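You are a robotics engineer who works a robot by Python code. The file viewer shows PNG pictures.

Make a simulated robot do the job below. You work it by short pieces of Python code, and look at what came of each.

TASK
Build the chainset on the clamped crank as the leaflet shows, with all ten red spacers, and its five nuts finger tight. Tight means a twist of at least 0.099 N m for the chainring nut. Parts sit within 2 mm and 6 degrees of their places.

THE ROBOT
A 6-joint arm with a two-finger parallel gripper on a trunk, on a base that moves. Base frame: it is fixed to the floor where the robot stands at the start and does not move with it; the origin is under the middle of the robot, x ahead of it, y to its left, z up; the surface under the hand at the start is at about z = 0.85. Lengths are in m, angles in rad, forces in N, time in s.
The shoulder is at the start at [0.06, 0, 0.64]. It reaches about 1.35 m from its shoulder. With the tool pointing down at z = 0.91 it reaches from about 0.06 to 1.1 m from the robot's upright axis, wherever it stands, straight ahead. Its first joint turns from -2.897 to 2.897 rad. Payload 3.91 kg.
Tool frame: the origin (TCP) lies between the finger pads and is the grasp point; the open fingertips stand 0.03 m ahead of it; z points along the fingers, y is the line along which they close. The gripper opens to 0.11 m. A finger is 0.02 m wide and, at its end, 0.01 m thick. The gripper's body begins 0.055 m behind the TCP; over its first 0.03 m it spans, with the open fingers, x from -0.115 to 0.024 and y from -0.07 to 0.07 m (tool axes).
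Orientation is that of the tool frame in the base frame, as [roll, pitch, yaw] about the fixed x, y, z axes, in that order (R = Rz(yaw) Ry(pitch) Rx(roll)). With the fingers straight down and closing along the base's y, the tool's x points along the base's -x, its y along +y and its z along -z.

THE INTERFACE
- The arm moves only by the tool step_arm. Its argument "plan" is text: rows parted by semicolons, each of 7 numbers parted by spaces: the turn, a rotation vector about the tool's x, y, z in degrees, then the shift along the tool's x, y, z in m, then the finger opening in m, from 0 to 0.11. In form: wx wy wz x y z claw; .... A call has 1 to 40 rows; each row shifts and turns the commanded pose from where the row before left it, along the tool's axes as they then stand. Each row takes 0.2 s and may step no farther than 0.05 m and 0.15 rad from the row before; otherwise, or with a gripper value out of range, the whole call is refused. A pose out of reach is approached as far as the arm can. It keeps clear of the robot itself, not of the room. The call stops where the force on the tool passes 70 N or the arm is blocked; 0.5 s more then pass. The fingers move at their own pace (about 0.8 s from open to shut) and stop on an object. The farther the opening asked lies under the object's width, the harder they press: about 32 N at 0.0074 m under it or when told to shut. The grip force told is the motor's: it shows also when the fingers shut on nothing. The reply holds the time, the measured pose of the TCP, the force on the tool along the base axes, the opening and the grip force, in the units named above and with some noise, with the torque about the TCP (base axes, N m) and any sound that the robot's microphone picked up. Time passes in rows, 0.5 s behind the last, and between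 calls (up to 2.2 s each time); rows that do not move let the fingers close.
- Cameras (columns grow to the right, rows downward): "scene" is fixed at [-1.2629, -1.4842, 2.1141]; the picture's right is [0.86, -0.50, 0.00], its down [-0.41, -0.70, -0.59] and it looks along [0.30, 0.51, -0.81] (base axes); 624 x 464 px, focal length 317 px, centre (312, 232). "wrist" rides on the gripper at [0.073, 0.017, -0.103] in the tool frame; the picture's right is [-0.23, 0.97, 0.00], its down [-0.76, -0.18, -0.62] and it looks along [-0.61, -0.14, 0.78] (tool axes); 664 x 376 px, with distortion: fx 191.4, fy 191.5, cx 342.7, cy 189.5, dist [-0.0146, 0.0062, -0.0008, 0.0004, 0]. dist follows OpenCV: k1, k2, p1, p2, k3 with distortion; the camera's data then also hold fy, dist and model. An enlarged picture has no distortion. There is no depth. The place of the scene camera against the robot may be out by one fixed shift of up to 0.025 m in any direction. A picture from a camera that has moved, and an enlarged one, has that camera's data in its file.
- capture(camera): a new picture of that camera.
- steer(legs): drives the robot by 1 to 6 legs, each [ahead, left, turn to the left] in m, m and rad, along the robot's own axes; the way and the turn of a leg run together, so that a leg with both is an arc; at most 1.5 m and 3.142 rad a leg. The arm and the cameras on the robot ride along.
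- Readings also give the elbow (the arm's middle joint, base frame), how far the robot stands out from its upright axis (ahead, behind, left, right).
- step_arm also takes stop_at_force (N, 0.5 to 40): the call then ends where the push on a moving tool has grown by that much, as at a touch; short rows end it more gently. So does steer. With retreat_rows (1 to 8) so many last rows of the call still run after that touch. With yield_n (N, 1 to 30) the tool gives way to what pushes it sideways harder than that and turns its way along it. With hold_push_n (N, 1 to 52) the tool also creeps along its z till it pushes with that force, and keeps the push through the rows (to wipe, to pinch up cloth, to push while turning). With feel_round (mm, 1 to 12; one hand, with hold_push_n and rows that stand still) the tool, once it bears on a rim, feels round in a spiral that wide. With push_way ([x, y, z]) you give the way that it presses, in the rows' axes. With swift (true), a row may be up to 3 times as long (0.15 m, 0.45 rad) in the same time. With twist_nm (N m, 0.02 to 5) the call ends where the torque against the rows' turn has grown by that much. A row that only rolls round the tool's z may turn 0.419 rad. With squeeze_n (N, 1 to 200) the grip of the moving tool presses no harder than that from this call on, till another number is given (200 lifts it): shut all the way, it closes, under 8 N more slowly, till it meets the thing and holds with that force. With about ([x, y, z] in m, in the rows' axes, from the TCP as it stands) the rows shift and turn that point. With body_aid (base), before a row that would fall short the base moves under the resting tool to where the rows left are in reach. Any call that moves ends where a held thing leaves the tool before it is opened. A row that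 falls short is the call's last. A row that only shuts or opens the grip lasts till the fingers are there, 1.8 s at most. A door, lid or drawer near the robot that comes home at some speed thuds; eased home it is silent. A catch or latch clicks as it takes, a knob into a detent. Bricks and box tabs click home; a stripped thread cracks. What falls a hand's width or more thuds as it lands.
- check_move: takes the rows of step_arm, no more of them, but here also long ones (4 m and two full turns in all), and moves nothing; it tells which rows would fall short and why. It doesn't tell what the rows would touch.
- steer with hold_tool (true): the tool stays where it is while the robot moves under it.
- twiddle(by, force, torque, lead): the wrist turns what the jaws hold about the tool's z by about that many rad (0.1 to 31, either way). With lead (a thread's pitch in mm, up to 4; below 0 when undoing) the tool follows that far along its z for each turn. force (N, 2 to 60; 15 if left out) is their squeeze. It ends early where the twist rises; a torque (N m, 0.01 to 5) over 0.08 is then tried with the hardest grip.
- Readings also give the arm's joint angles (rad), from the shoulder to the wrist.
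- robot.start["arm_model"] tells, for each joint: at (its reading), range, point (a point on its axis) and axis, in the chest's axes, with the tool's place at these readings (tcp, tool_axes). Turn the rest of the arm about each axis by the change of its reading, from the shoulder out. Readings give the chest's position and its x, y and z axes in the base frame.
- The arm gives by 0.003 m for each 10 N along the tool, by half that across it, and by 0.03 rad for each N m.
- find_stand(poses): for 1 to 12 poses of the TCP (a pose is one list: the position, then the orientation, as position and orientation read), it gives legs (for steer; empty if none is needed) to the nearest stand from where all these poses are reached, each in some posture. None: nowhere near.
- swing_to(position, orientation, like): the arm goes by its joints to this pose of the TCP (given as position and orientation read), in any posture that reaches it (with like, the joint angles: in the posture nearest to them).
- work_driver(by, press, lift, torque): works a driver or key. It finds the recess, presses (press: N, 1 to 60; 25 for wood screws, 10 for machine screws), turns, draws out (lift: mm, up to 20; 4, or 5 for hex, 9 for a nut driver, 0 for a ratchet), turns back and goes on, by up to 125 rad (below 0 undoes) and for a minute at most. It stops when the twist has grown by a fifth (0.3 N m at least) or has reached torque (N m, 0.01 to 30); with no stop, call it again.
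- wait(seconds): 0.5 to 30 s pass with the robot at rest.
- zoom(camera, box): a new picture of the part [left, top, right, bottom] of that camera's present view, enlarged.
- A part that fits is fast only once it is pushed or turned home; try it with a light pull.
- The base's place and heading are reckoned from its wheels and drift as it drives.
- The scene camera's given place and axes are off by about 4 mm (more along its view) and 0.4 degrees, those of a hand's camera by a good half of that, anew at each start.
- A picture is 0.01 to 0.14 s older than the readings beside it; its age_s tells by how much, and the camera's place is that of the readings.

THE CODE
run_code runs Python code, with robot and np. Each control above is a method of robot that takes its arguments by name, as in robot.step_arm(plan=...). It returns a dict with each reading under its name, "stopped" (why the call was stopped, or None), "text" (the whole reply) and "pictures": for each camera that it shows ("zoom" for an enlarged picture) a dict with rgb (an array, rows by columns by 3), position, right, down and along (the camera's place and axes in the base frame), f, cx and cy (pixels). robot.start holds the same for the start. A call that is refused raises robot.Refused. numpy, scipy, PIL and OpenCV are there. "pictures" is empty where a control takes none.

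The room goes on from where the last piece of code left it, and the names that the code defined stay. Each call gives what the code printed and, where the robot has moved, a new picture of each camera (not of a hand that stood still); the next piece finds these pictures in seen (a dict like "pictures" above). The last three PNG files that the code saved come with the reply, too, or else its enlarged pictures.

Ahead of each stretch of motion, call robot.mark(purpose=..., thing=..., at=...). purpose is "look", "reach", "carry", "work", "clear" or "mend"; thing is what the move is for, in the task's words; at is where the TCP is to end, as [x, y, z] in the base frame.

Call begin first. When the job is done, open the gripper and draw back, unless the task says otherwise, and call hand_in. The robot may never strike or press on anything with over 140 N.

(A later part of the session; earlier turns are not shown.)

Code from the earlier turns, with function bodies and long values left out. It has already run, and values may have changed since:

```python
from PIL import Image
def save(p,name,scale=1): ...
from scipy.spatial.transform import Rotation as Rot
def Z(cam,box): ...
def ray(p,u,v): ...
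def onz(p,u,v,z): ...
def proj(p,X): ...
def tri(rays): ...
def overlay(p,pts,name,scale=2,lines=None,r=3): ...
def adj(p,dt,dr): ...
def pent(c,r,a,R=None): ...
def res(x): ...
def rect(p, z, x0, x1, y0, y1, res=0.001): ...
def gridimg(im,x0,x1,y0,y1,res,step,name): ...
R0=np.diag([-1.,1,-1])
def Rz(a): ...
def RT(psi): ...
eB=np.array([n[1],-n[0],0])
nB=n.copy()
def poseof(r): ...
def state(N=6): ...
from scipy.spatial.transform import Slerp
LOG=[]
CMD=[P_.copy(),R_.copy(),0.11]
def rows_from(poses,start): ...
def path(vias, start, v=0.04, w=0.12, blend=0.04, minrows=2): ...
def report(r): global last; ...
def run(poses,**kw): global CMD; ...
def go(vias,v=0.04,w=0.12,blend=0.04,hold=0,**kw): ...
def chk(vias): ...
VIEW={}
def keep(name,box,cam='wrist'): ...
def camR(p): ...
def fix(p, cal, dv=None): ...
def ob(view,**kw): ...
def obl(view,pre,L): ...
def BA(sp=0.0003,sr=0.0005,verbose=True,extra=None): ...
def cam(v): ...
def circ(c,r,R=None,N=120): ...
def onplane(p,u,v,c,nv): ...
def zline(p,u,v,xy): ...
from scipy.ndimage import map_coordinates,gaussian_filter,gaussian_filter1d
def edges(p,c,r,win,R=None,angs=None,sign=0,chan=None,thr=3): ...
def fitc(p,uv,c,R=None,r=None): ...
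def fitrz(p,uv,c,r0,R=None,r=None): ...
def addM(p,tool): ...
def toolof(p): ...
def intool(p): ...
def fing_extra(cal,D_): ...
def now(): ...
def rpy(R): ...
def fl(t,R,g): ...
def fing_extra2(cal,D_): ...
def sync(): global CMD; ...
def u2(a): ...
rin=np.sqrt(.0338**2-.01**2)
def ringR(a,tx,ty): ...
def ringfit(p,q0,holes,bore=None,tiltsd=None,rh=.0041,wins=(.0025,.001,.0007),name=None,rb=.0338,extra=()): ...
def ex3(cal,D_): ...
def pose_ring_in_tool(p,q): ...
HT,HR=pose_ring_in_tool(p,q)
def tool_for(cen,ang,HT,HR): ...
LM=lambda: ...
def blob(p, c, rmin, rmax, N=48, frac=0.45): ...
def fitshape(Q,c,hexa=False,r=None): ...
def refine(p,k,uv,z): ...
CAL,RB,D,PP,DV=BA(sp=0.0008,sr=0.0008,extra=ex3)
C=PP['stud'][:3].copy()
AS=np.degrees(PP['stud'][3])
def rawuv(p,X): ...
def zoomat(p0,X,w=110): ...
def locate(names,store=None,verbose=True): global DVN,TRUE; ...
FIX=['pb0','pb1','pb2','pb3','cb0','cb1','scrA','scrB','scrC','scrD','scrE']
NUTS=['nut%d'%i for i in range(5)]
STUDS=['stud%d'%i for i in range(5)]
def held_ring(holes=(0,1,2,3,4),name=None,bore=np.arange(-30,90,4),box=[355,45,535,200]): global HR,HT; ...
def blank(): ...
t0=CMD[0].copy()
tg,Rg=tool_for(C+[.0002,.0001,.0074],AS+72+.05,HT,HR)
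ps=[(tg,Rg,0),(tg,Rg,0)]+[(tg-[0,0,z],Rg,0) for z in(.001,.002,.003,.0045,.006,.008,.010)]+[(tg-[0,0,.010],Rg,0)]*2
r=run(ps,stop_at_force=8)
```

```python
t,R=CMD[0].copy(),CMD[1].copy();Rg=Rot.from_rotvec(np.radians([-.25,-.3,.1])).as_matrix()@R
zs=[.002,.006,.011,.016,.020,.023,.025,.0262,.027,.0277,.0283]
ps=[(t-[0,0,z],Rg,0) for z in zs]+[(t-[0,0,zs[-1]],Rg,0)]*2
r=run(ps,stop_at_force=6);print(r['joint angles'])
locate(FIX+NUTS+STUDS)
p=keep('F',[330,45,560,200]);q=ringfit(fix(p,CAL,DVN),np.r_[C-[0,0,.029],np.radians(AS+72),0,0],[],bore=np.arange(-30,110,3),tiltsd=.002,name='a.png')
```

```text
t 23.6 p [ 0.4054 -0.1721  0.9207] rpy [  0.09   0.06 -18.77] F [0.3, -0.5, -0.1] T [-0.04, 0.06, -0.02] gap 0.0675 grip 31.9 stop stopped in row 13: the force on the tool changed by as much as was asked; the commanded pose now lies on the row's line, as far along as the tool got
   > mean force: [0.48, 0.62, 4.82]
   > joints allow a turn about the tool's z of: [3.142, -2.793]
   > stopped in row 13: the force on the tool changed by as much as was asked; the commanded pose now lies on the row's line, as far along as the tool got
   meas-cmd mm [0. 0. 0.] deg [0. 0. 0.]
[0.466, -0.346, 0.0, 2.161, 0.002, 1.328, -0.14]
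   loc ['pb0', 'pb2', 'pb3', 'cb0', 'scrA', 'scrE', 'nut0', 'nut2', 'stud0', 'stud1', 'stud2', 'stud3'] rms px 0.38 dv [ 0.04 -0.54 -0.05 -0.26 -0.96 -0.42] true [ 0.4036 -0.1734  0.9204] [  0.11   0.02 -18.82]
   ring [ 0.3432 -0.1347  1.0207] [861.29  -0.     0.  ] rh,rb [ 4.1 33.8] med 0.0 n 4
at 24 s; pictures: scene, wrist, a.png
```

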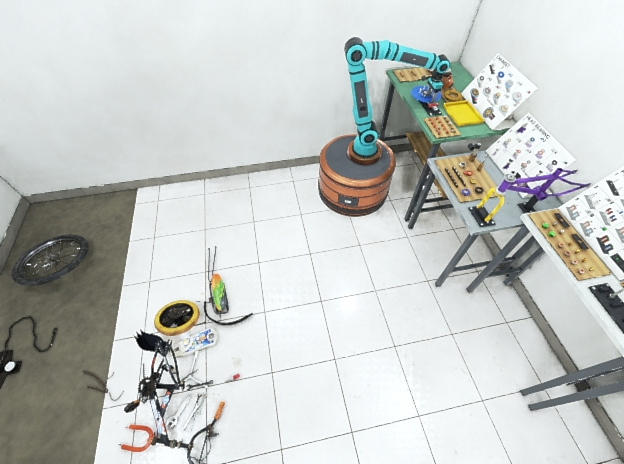

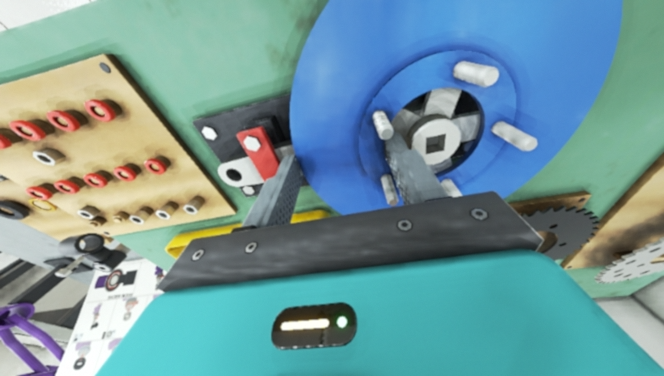

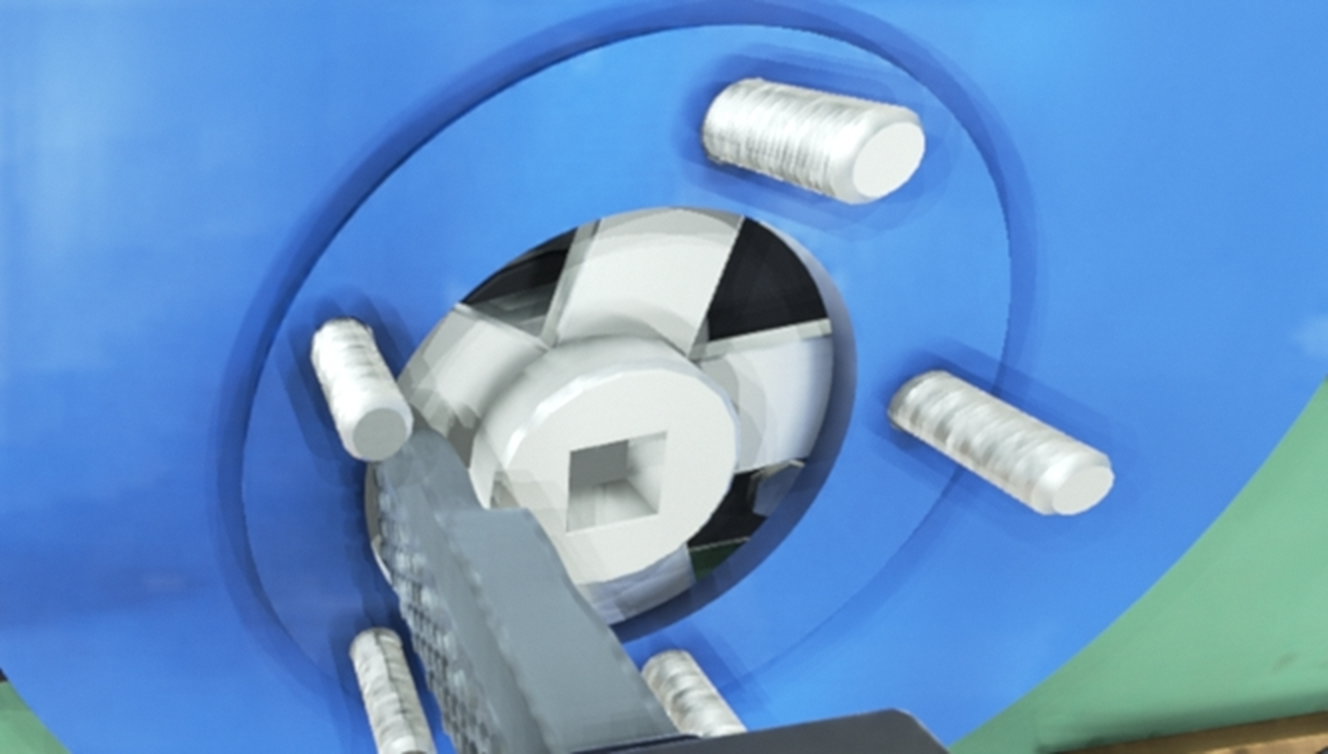

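```python
def grasp_on(q,k,rout,depth):
    # hand square to the ring, +y finger in the bore, on the line opposite hole k
    Rr=ringR(*q[3:])@Rz(72*k);R=Rr@Rz(-90)@R0
    return q[:3]-Rr[:,0]*(rin+rout)/2+Rr[:,2]*(.03-depth),R
qS=PP['silv'].copy();gS,RS=grasp_on(qS,-1,.0938,.0055);print(gS,rpy(RS))
t,R=CMD[0].copy(),CMD[1].copy();hov=gS-RS[:,2]*.02
vias=[(t+[0,0,.075],R,.074),(gS-RS[:,2]*.075,RS,.078),(hov,RS,.078)]
print(robot.check_move(plan=rows_from(path(vias,[t,R,.074]),CMD))['text'])
robot.mark(purpose='clear',thing='blue chain guard',at=(t+[0,0,.05]).tolist())
r=run([(t,R,.0735),(t,R,.0735),(t+[0,0,.004],R,.0735),(t+[0,0,.014],R,.0735)][:2])
robot.mark(purpose='reach',thing='silver chainring',at=gS.tolist())
r=go(vias,v=.04,blend=[.03,.04],hold=2)
BEL=[CMD[0].copy(),CMD[1].copy()]
save(keep('G_silv',[310,30,590,215]),'a.png',2)
```

```text
[0.7475 0.0757 0.9066] [ -8.59   2.47 -21.15]
every row is in reach
t 24.4 p [ 0.4053 -0.1723  0.9208] rpy [  0.09   0.06 -18.77] F [0.5, 0.6, 0.2] T [0.01, 0.01, 0.0] gap 0.0732 grip 0.0 stop None
   > mean force: [0.03, -0.55, 0.41]
   > joints allow a turn about the tool's z of: [3.142, -2.793]
   meas-cmd mm [1.66 1.08 0.41] deg [-0.    0.04  0.05]
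t 28.8 p [0.7499 0.0799 0.9261] rpy [ -8.51   2.23 -20.89] F [-0.3, 0.0, -0.1] T [-0.01, 0.01, 0.01] gap 0.0773 grip 0.0 stop None
   > mean force: [0.06, -0.04, -0.07]
   > joints allow a turn about the tool's z of: [2.443, -3.491]
   meas-cmd mm [ 0.5   1.71 -0.3 ] deg [-0.01 -0.25  0.26]
at 29 s; pictures: scene, wrist, a.png
```

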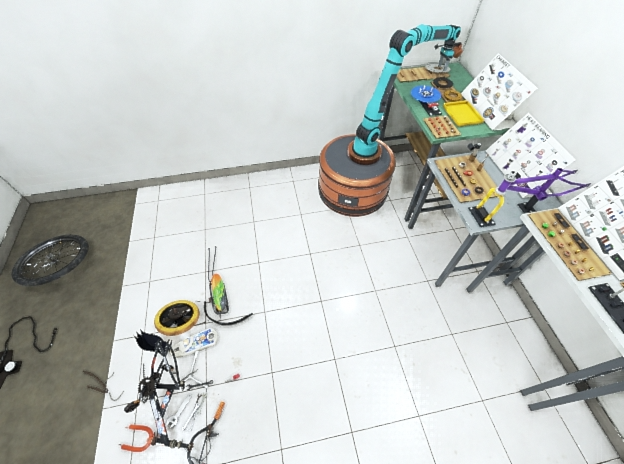

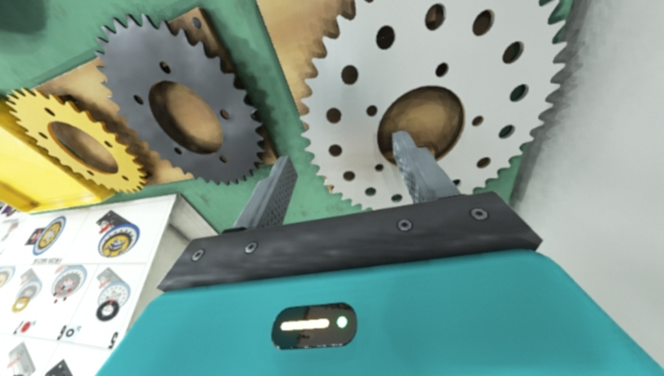

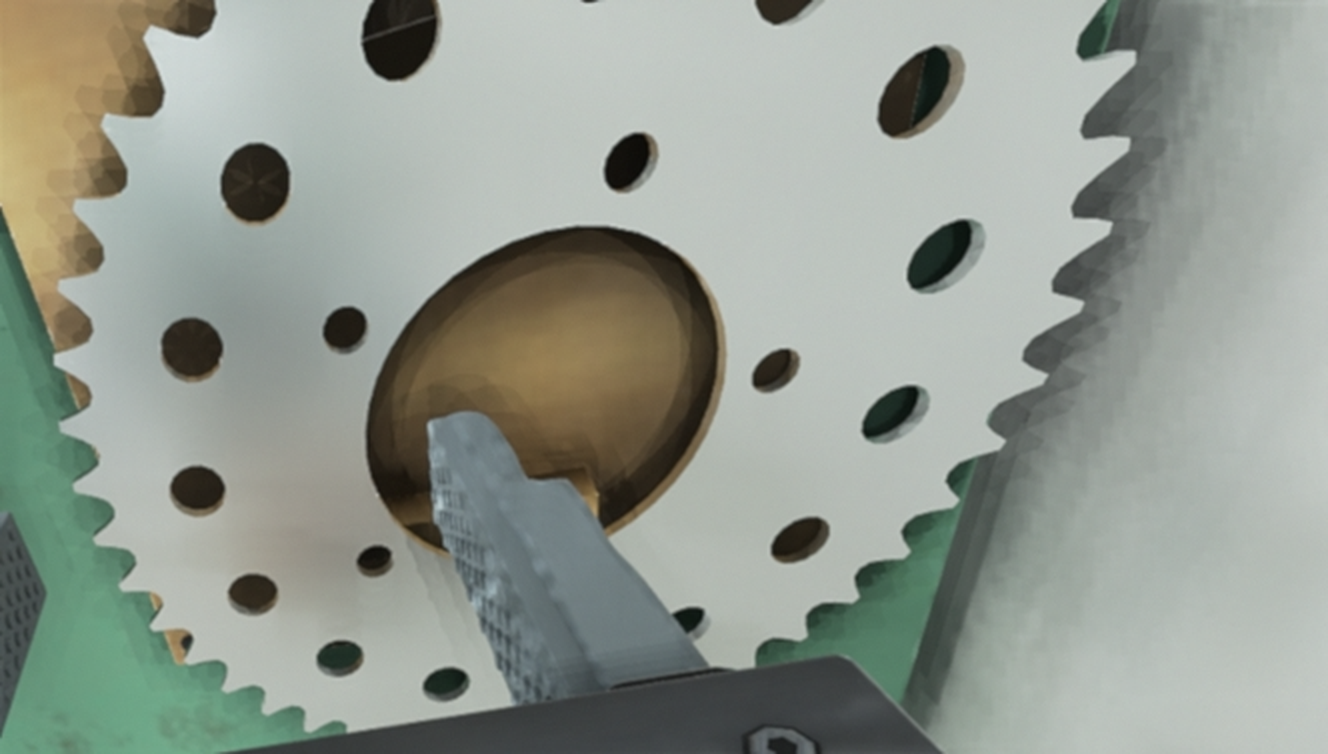

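```python
def edges(p,c,r,win,R=None,angs=None,sign=0,chan=None,thr=3,outer=True):
    img=gaussian_filter(np.asarray(p['rgb']).astype(float),(0.7,0.7,0))
    if chan is not None: img=(img@np.array(chan,float))[...,None]
    R=np.eye(3) if R is None else R
    angs=np.arange(0,360,6) if angs is None else angs
    out=[];rs=np.linspace(r-win,r+win,61)
    for a in np.radians(angs):
        P=c+np.outer(rs,R@np.array([np.cos(a),np.sin(a),0]));uv=proj(p,P)
        if uv.min()<1 or uv[:,0].max()>img.shape[1]-1 or uv[:,1].max()>img.shape[0]-1:continue
        pr=np.stack([map_coordinates(img[...,k],[uv[:,1]-.5,uv[:,0]-.5],order=1) for k in range(img.shape[2])],1)
        st=np.linalg.norm(uv[-1]-uv[0])/60
        g=np.linalg.norm(gaussian_filter1d(pr,max(1,0.5/st),axis=0,order=1,mode='nearest'),axis=1)/st
        pk=[i for i in range(1,60) if g[i]>=g[i-1] and g[i]>g[i+1] and g[i]>max(thr*2.5,.2*g.max())]
        if not pk:continue
        i=pk[-1] if outer else pk[int(np.argmax(g[pk]))]
        dd=0.5*(g[i-1]-g[i+1])/(g[i-1]-2*g[i]+g[i+1]);out.append(uv[i]+(uv[i+1]-uv[i])*dd)
    return np.array(out)
locate(['scrA','scrB','scrC'])
p=keep('G_silv',[355,45,535,200]);pc=fix(p,CAL,DVN)
q=ringfit(pc,qS,[0,1,2,4],bore=np.arange(-30,130,4),name='a.png');print(qS[:3],np.degrees(qS[3:]))
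pg=fix(VIEW['G_silv'],CAL,DVN)
print('rest corners',[tri([ray(cam('A_silver'),a[0]/2,a[1]/2),ray(cam('W2'),b[0]/2,b[1]/2)]) for a,b in[((820,481),(637,488)),((809,502),(621,510))]])
Rr=ringR(*q[3:])@Rz(-72)
for a in[(820,481),(809,502),(690,506),(690,524)]:
    X=onz(cam('A_silver'),a[0]/2,a[1]/2,.871);print(X,Rr.T@(X-q[:3]))
P=cam('G_silv');Z_=keep('G_teeth',[285,90,385,200]);pz=fix(Z_,CAL,DVN)
overlay(pz,[],'b.png',lines=[circ(q[:3],.0938,ringR(*q[3:])),[q[:3],q[:3]-Rr[:,0]*.1]])
save(keep('G_leaf',[0,60,300,330]),'c.png',2)
```

```text
loc [] rms px None dv [0. 0. 0. 0. 0. 0.] true [0.7494 0.0796 0.9259] [ -8.6    2.41 -20.95]
   ring [0.7682 0.132  0.8722] [141.12  -7.31   5.47] rh,rb [ 4.1 33.8] med 0.36 n 162
[0.7673 0.131  0.873 ] [141.0336  -7.1275   5.3881]
rest corners [(array([0.7893, 0.1359, 0.8708]), [np.float64(0.0001089171573517196), np.float64(0.00010891715735195016)]), (array([0.7981, 0.1355, 0.87  ]), [np.float64(0.0003388119097229579), np.float64(0.00033881190972283857)])]
[0.7889 0.1356 0.871 ] [ 0.0107 -0.018   0.0012]
[0.7964 0.1341 0.871 ] [ 0.012  -0.0255  0.0018]
[0.7793 0.1043 0.871 ] [-0.0215 -0.0203 -0.0036]
[0.7872 0.1051 0.871 ] [-0.018  -0.0274 -0.0028]
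at 29 s; pictures: a.png, b.png, c.png
```

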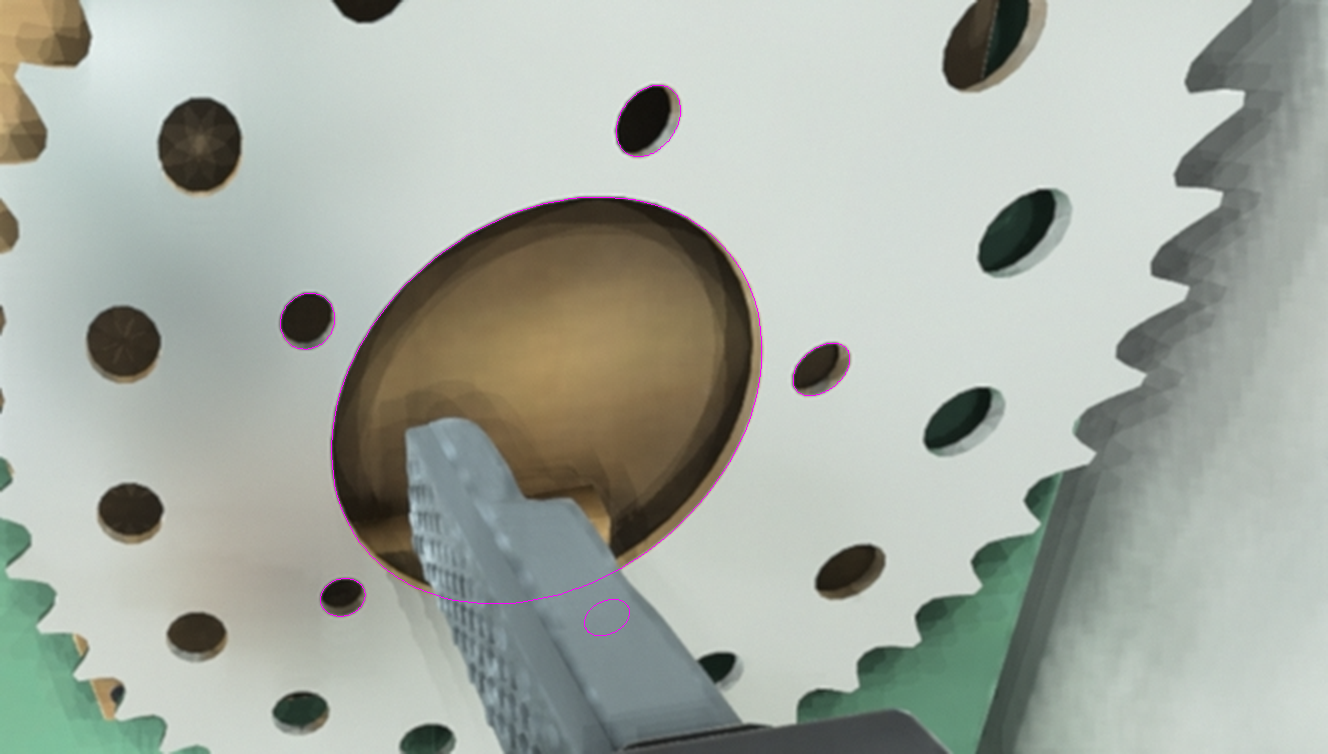

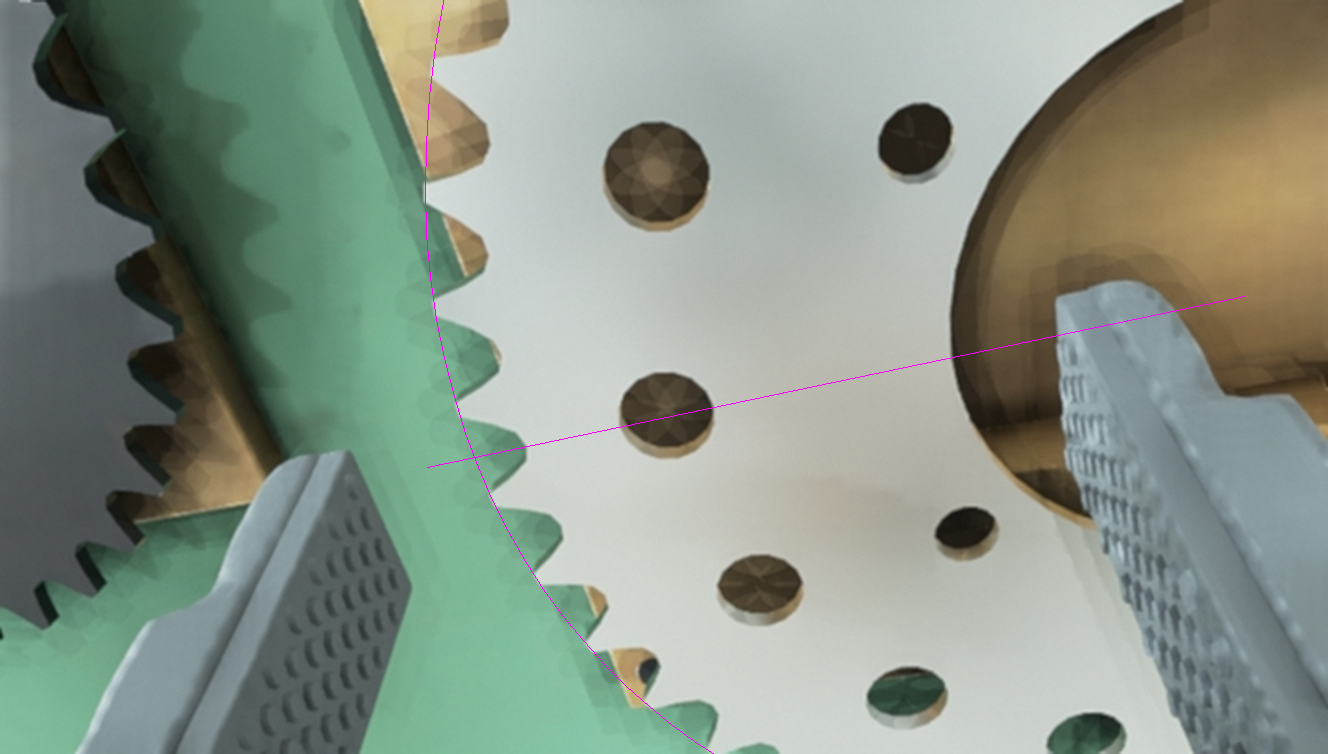

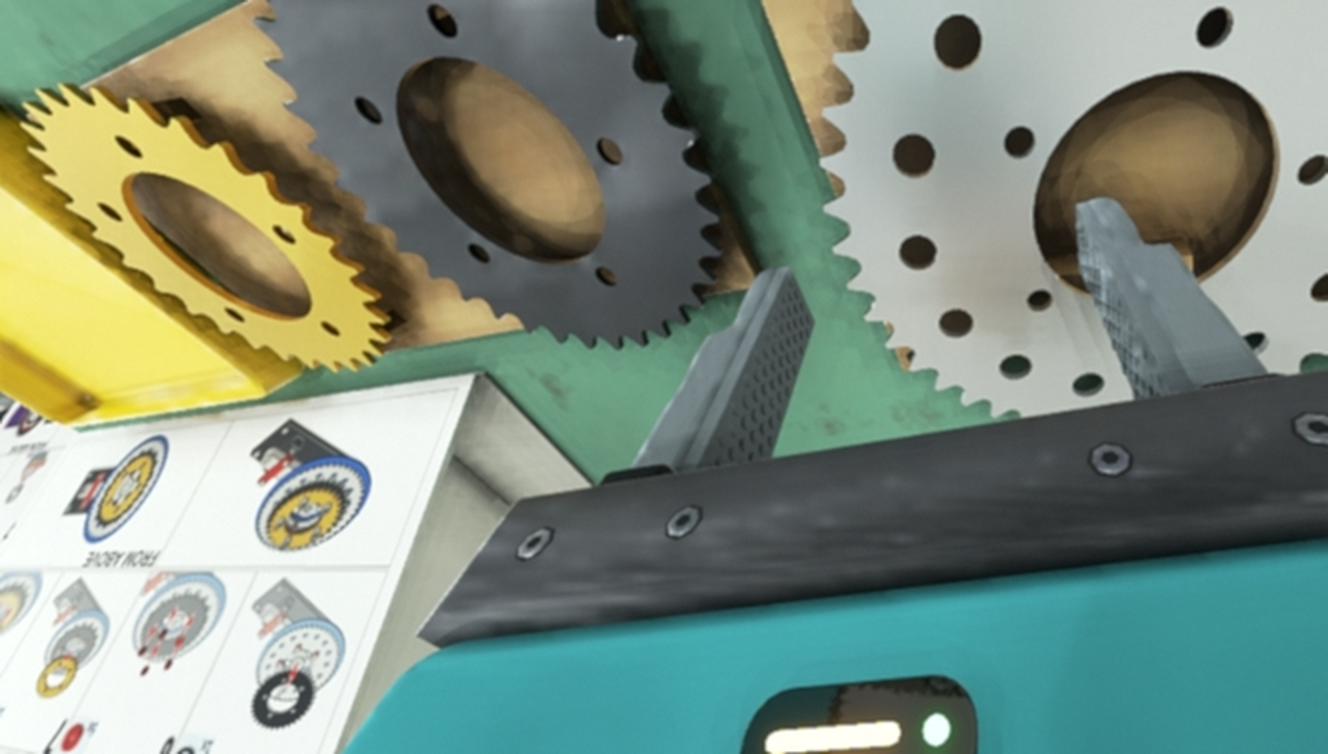

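```python
def blend_belief(B,K=.7,KR=.4):
    # the joints stick a little: trust the measured pose only in part
    CMD[0]=B[0]+K*(TRUE[0]-B[0]);CMD[1]=Rot.from_rotvec(KR*Rot.from_matrix(TRUE[1]@B[1].T).as_rotvec()).as_matrix()@B[1]
gS,RS=grasp_on(q,-1,.0936,.0048);gS=gS-nB*.0004;print(gS,rpy(RS))
blend_belief(BEL,.9)
ps=path([(gS,RS,.071)],CMD,v=.008)+[(gS,RS,.071)]*2
r=run(ps,stop_at_force=6)
if not r['stopped']:
    r=run([(gS,RS,0),(gS,RS,0)]);BEL=[CMD[0].copy(),CMD[1].copy()]
    locate([]);HT,HR=TRUE[1].T@(q[:3]-TRUE[0]),TRUE[1].T@ringR(*q[3:]);q,da=held_ring(name='a.png',bore=np.arange(-30,130,4));print(rpy(R0@HR@R0))
```

```text
[0.7485 0.0766 0.9067] [ -8.78   2.5  -21.07]
t 30.8 p [0.7493 0.0749 0.9079] rpy [ -8.8    2.52 -20.89] F [-0.1, 0.0, 0.2] T [-0.03, -0.01, 0.0] gap 0.0717 grip 0.1 stop None
   > mean force: [0.27, 0.37, 0.09]
   > joints allow a turn about the tool's z of: [2.443, -3.491]
   meas-cmd mm [ 0.76 -1.68  1.21] deg [-0.01  0.03  0.18]
t 31.6 p [0.7495 0.0747 0.9079] rpy [ -8.69   2.46 -21.41] F [1.9, 0.4, 0.8] T [0.0, -0.08, -0.03] gap 0.0618 grip 32.0 stop None
   > mean force: [0.05, 0.5, 0.43]
   > joints allow a turn about the tool's z of: [2.443, -3.491]
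   meas-cmd mm [ 0.96 -1.88  1.21] deg [ 0.08 -0.07 -0.34]
   loc [] rms px None dv [0. 0. 0. 0. 0. 0.] true [0.7491 0.0747 0.9084] [ -8.71   2.52 -21.47]
   ring [0.7685 0.1296 0.8731] [140.23  -6.9    5.46] rh,rb [ 4.11 33.83] med 0.46 n 192
   in hand [0.0005 0.0628 0.0262] off mm [344.34 240.57 -50.72] deg -3.27
[ -0.26  -0.14 161.52]
at 32 s; pictures: scene, wrist, a.png
```

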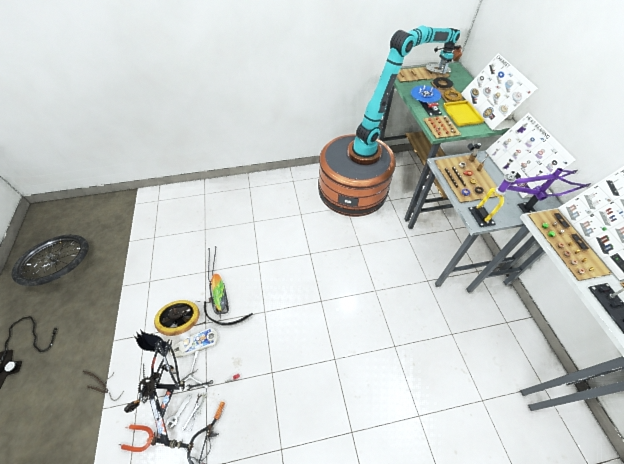

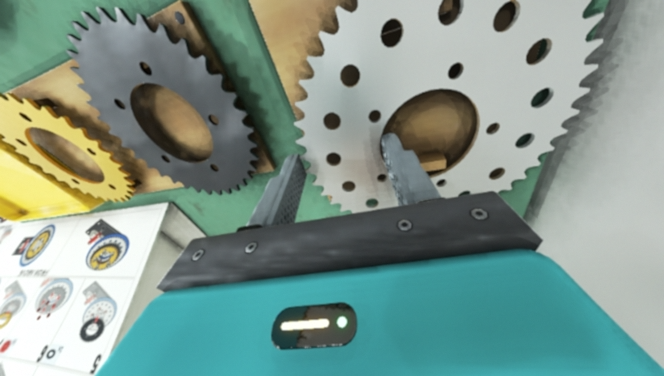

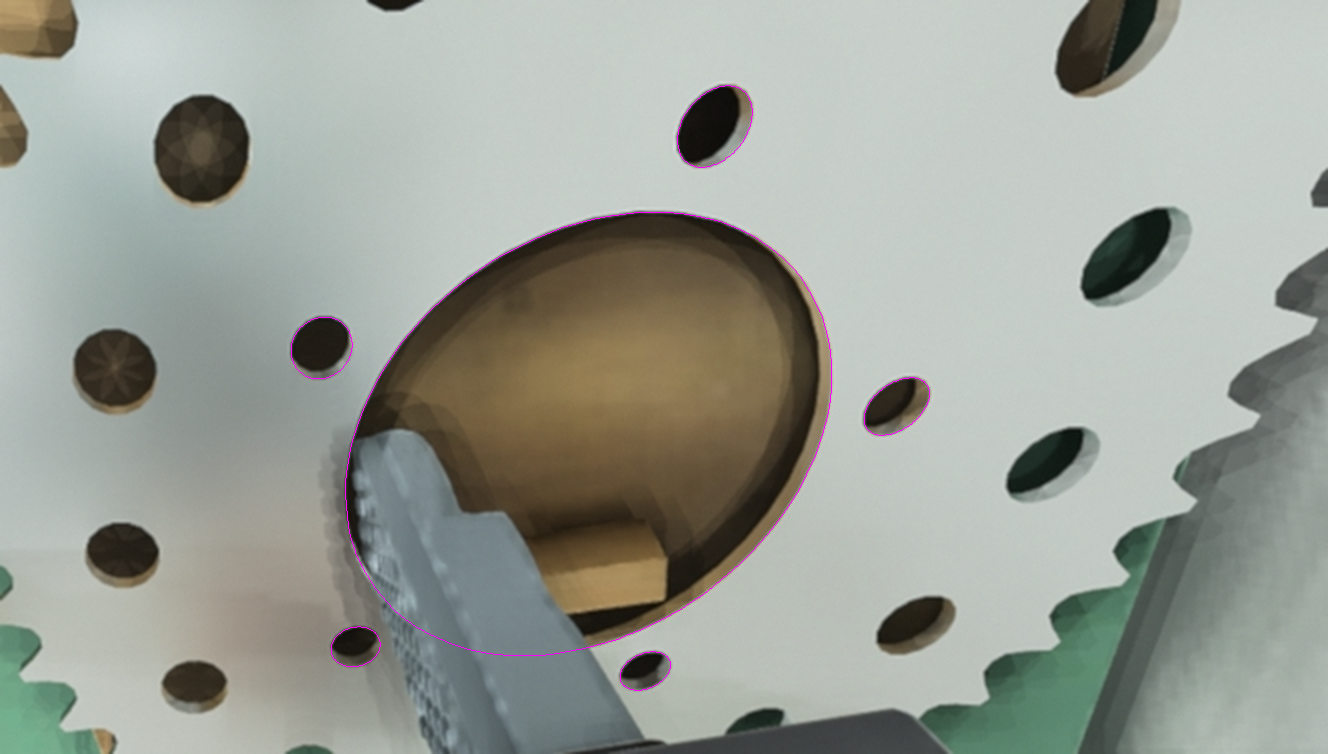

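```python
blend_belief(BEL,.6)
t,R=CMD[0].copy(),CMD[1].copy()
tH,RH=tool_for(C+[0,0,.008],AS+72,HT,HR);print(tH,rpy(RH))
Rm=Slerp([0,1],Rot.from_matrix([R,RH]))(.45).as_matrix()
robot.mark(purpose='carry',thing='silver chainring',at=(tH-[0,0,.034]).tolist())
r=go([(t+[0,0,.025]-nB*.006,R,0),(t+[0,0,.07]-nB*.03-eB*.02,Rm,0),(tH+[0,0,.022]+nB*.012+eB*.01,RH,0),(tH,RH,0)],v=.035,blend=[.012,.04,.02],hold=3)
BEL=[CMD[0].copy(),CMD[1].copy()]
locate(FIX+NUTS);q,da=held_ring(name='a.png',bore=np.arange(-30,130,4));print('true-bel',(TRUE[0]-BEL[0])*1000)
```

```text
[ 0.4052 -0.1708  0.9583] [ -0.29  -0.05 -18.01]
t 36.2 p [ 0.4061 -0.172   0.958 ] rpy [ -0.38   0.11 -18.02] F [-0.8, -0.5, -2.3] T [-0.11, 0.03, 0.0] gap 0.0616 grip 31.9 stop None
   > mean force: [-0.16, 0.03, -1.85]
   > joints allow a turn about the tool's z of: [3.142, -2.793]
   meas-cmd mm [ 0.88 -1.22 -0.31] deg [-0.04  0.18 -0.01]
   loc ['pb2', 'pb3', 'cb0', 'scrA', 'scrB', 'scrD', 'scrE'] rms px 0.26 dv [-1.49  0.15  0.06 -0.66  0.25  0.47] true [ 0.4054 -0.1724  0.9579] [ -0.24   0.12 -18.11]
   ring [ 0.4245 -0.1126  0.9314] [143.39   0.1    0.11] rh,rb [ 4.11 33.84] med 0.47 n 192
   in hand [0.0005 0.0629 0.0262] off mm [ 0.3  -1.65  7.57] deg -0.12
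true-bel [ 0.2099 -1.6633 -0.4274]
at 36 s; pictures: scene, wrist, a.png
```

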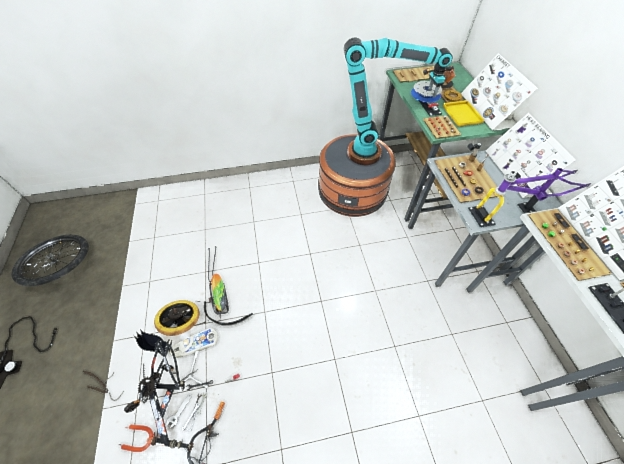

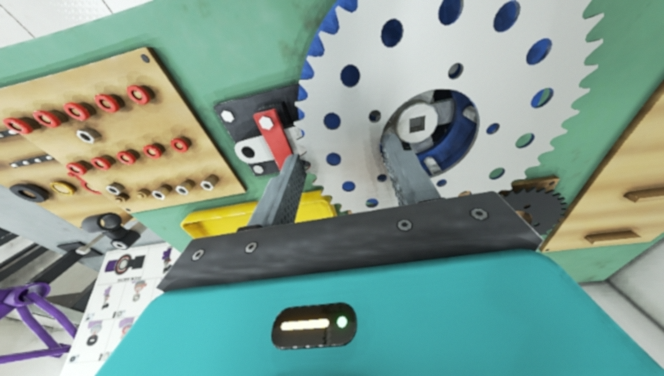

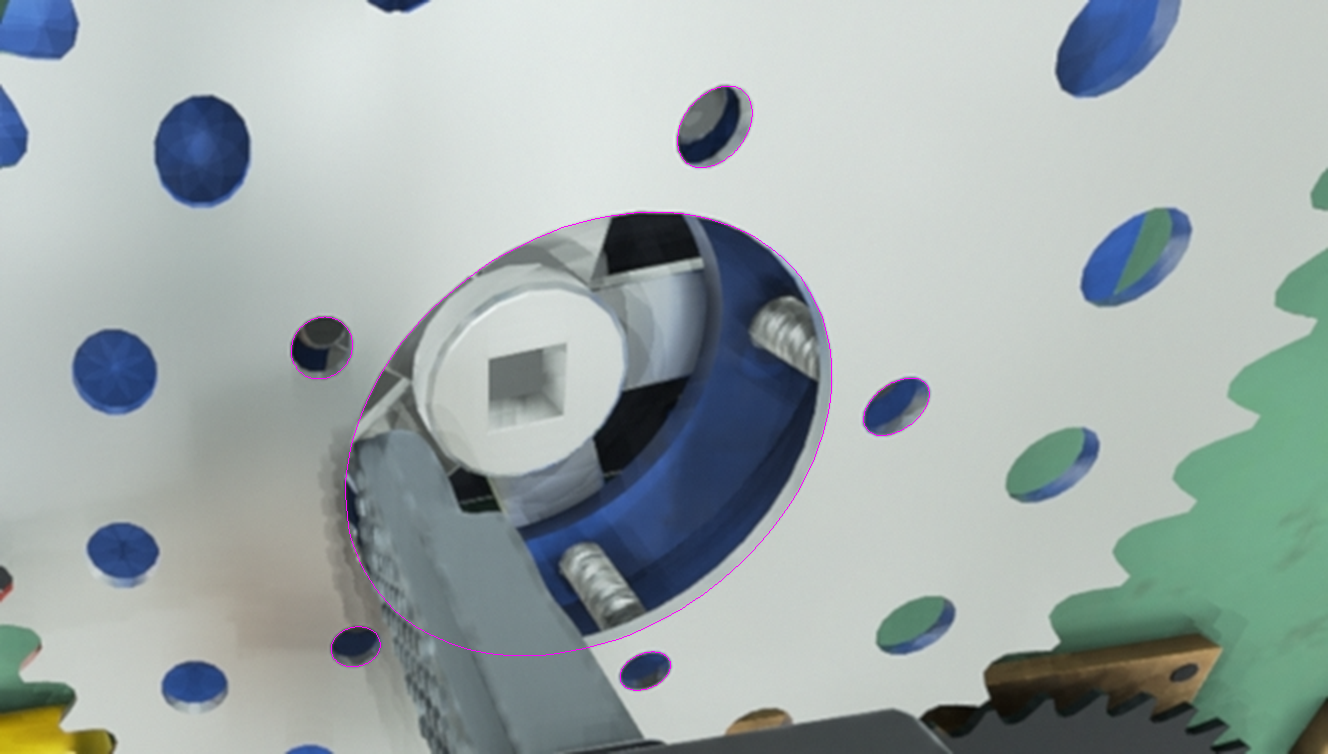

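```python
def trim(dxy,dz,dpsi=0):
    t,R=CMD[0].copy(),CMD[1].copy();cen=t+R@HT;R2=Rz(dpsi)@R
    tg=cen+np.r_[dxy,dz]-R2@HT;g=CMD[2]
    B=(tg.copy(),R2.copy())
    r=run([(tg-[0,0,dz/2],R2,g),(tg,R2,g),(tg,R2,g),(tg,R2,g)]);return B
B=trim([-.0001,.0009],-.0025,.05)
locate(FIX+NUTS);q,da=held_ring(name='a.png',bore=np.arange(-30,130,4));print('true-bel',(TRUE[0]-B[0])*1000)
```

```text
t 37.1 p [ 0.405  -0.1711  0.9551] rpy [ -0.38   0.11 -18.02] F [0.6, -0.2, -1.2] T [-0.1, 0.01, 0.0] gap 0.0616 grip 31.7 stop None
   > mean force: [-0.37, 0.1, -1.7]
   > joints allow a turn about the tool's z of: [3.142, -2.793]
   meas-cmd mm [-0.38  0.46 -0.29] deg [-0.13  0.04  0.04]
   loc ['pb2', 'pb3', 'cb0', 'scrA', 'scrB', 'scrD', 'scrE', 'nut1', 'nut2'] rms px 0.37 dv [-0.14  0.6  -0.4  -0.24  0.59 -0.89] true [ 0.4048 -0.1713  0.9549] [ -0.26   0.1  -18.11]
   ring [ 0.4238 -0.1115  0.9283] [143.4    0.07   0.1 ] rh,rb [ 4.12 33.84] med 0.42 n 192
   in hand [0.0005 0.0629 0.0262] off mm [-0.33 -0.54  4.52] deg -0.1
true-bel [-0.5682  0.243  -0.5273]
at 37 s; pictures: scene, wrist, a.png
```

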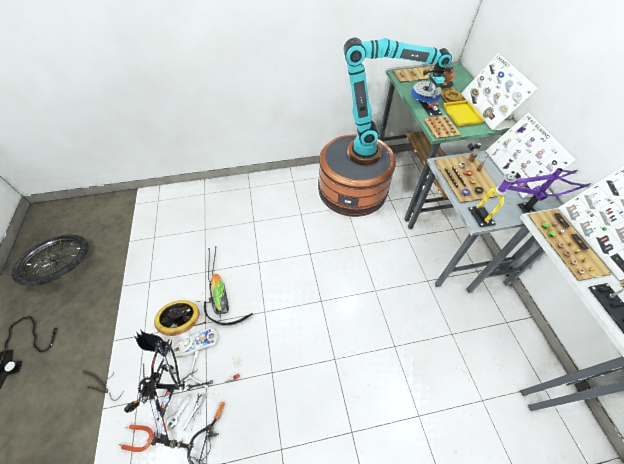

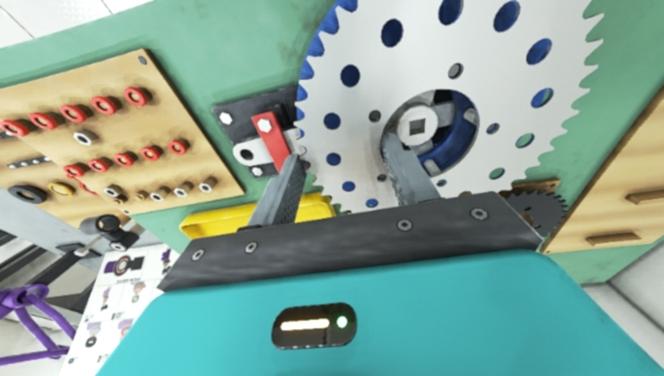

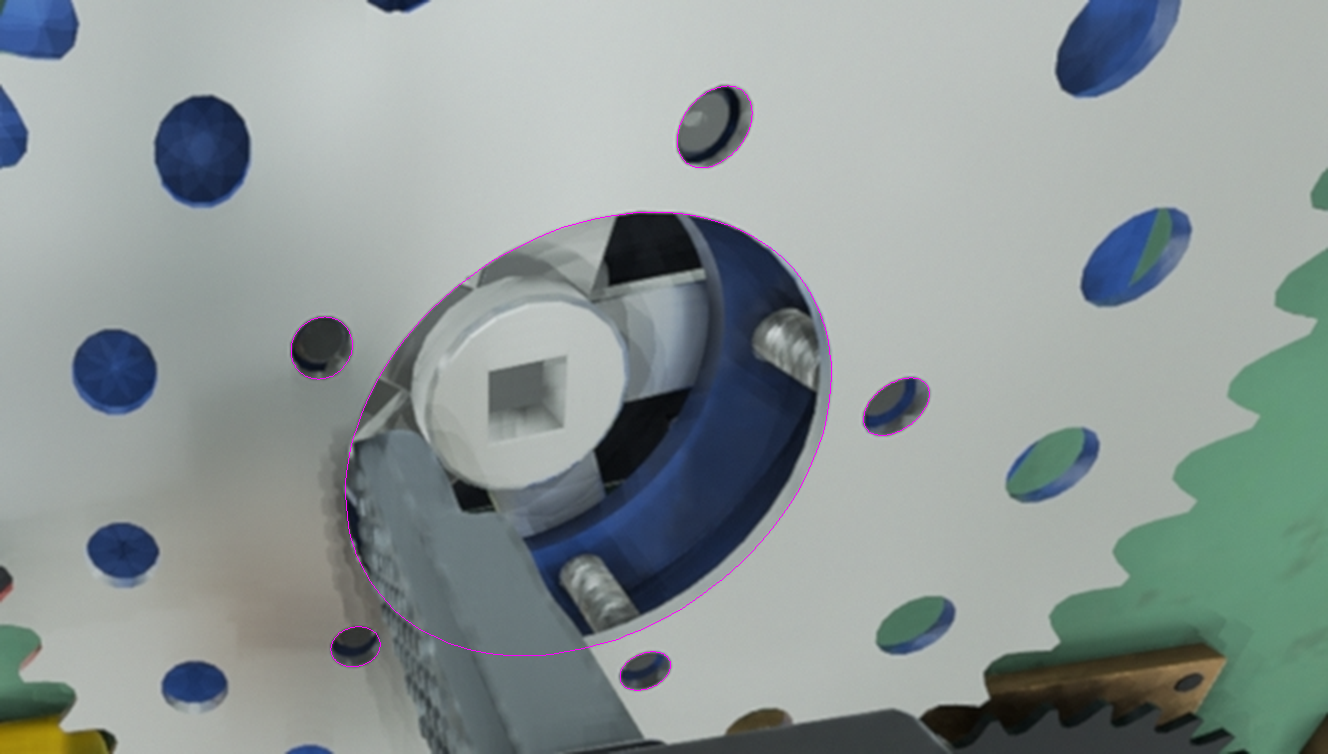

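```python
def slide(total,dxy=(0,0),entry=.005,force=6):
    t,R=CMD[0].copy()+np.r_[dxy,0],CMD[1].copy();g=CMD[2]
    zs=list(np.arange(.0008,entry,.001));z=zs[-1];st=.002
    while z<total-.0055:
        z=min(z+st,total-.0045);zs.append(z);st=min(.005,st+.0015)
    zs+=[total-.0028,total-.0016,total-.0007,total]
    ps=[(t-[0,0,z],R,g) for z in zs];r=run(ps+[ps[-1]]*2,stop_at_force=force);return r
r=slide(.031,(.00015,.0003))
locate(FIX+NUTS+STUDS);print('ring top rel tips',((TRUE[0]+TRUE[1]@HT)-C)*1000)
save(keep('H',[330,45,560,200]),'a.png',2)
```

```text
t 40.7 p [ 0.4061 -0.1706  0.9257] rpy [ -0.09   0.17 -18.08] F [-1.9, -0.4, 3.0] T [-0.01, 0.05, 0.03] gap 0.0616 grip 31.9 stop None
   > mean force: [-2.07, 0.63, 2.73]
   > joints allow a turn about the tool's z of: [3.142, -2.793]
   meas-cmd mm [1.14 0.42 1.84] deg [0.18 0.02 0.02]
   loc ['pb0', 'pb2', 'pb3', 'cb0', 'scrA', 'scrD', 'scrE', 'nut2', 'stud0', 'stud1', 'stud2', 'stud3'] rms px 0.32 dv [-0.59 -1.5   0.15 -0.18 -0.78 -1.4 ] true [ 0.4055 -0.1714  0.926 ] [ -0.05   0.14 -18.  ]
ring top rel tips [  0.2159  -0.5025 -24.1317]
at 41 s; pictures: scene, wrist, a.png
```

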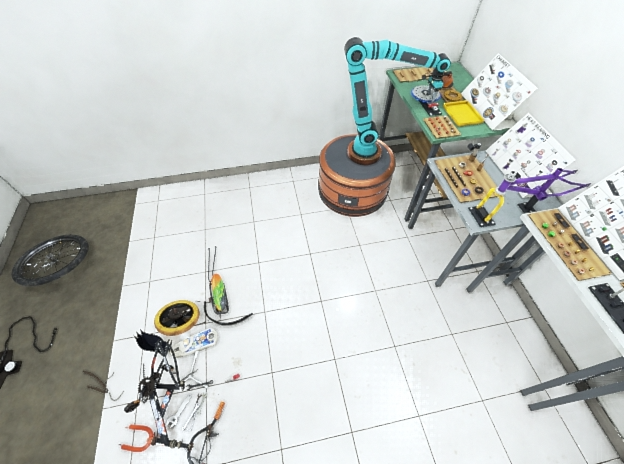

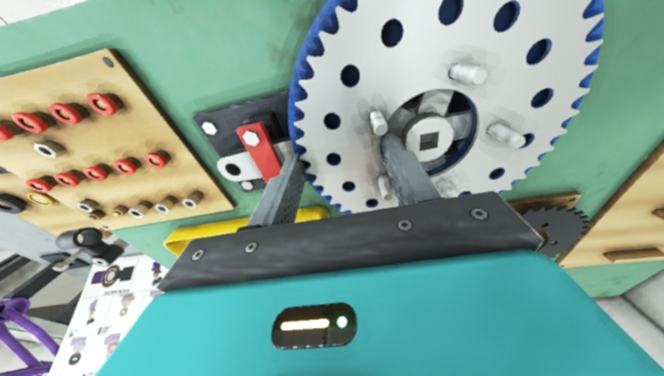

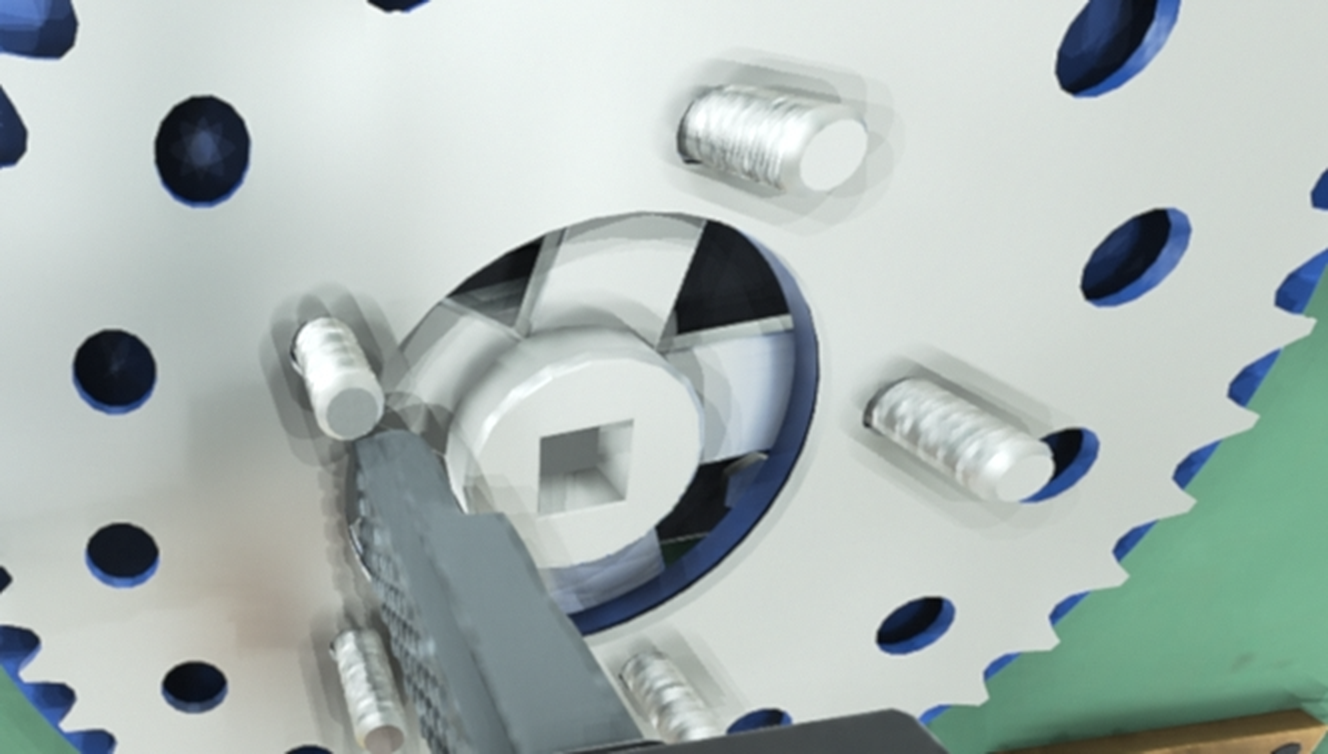

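```python
pb_=keep('H_board',[0,70,215,240]);DVH=DVN.copy();DV[tuple(pb_['position'].round(5))+tuple(pb_['right'].round(4))]=DVH
pinsA=[(777,112),(651,157),(531,200),(414,242),(303,281),(913,359),(801,395),(693,428),(586,461),(484,491)]
pinsE=[(429,228),(296,268),(171,307),(51,343),None,(604,443),(486,474),(375,502),(266,528),(164,553)]
PIN=[]
for a,b in zip(pinsA,pinsE):
    if b:X,e=tri([ray(cam('A_board'),a[0]/2+.25,a[1]/2+.5),ray(cam('E_left'),b[0]/2+.25,b[1]/2+.5)])
    else:X=onz(cam('A_board'),a[0]/2+.25,a[1]/2+.5,PIN[-1][2])
    PIN.append(X);print(X,round(X@eB,4),round(X@nB,4),e[0])
PIN=np.array(PIN)
p0=robot.capture(camera='wrist')['pictures']['wrist']
p=zoomat(p0,PIN[0]);pc=fix(p,CAL,DVN);X=PIN[0]
overlay(pc,[X],'a.png',lines=[circ(X+[0,0,.002],.0045),circ(X+[0,0,.002],.009),circ(X-[0,0,.003],.009)])
X=D['nut0'];p=zoomat(p0,X);pc=fix(p,CAL,DVN)
overlay(pc,[X],'b.png',lines=[circ(X,.004),circ(X,.0075),circ(X-[0,0,.012],.0075)])
overlay(cam('S3'),list(PIN),'c.png',lines=[circ(X+[0,0,.002],.009) for X in PIN[:2]]+[circ(X-[0,0,.003],.009) for X in PIN[2:4]])
print({k:D[k] for k in NUTS+['scrE']})
```

```text
[ 0.281  -0.3187  0.8687] 0.3692 -0.2103 0.00011155050402906005
[ 0.2695 -0.3529  0.8684] 0.3694 -0.2465 0.00012240024503524288
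[ 0.2584 -0.3866  0.8688] 0.3698 -0.2819 0.0001824262773465822
[ 0.2467 -0.4216  0.8681] 0.37 -0.3188 0.00019838873824729698
[ 0.235  -0.4556  0.8681] 0.37 -0.3548 0.00019838873824729698
[ 0.3299 -0.3366  0.867 ] 0.4212 -0.2114 0.00013395684686907147
[ 0.3189 -0.3702  0.8679] 0.4217 -0.2468 1.551642781388268e-05
[ 0.3077 -0.4037  0.8681] 0.422 -0.2821 6.576471664318504e-05
[ 0.2958 -0.4391  0.8673] 0.4222 -0.3195 3.3350643723665814e-05
[ 0.2843 -0.473   0.8673] 0.4223 -0.3553 0.00016385549062302484
{'nut0': array([ 0.3795, -0.3521,  0.8741]), 'nut1': array([ 0.368 , -0.3863,  0.874 ]), 'nut2': array([ 0.3567, -0.4204,  0.8739]), 'nut3': array([ 0.3214, -0.4764,  0.8658]), 'nut4': array([ 0.2723, -0.4154,  0.8657]), 'scrE': array([ 0.2657, -0.2919,  0.8569])}
at 41 s; pictures: a.png, b.png, c.png
```

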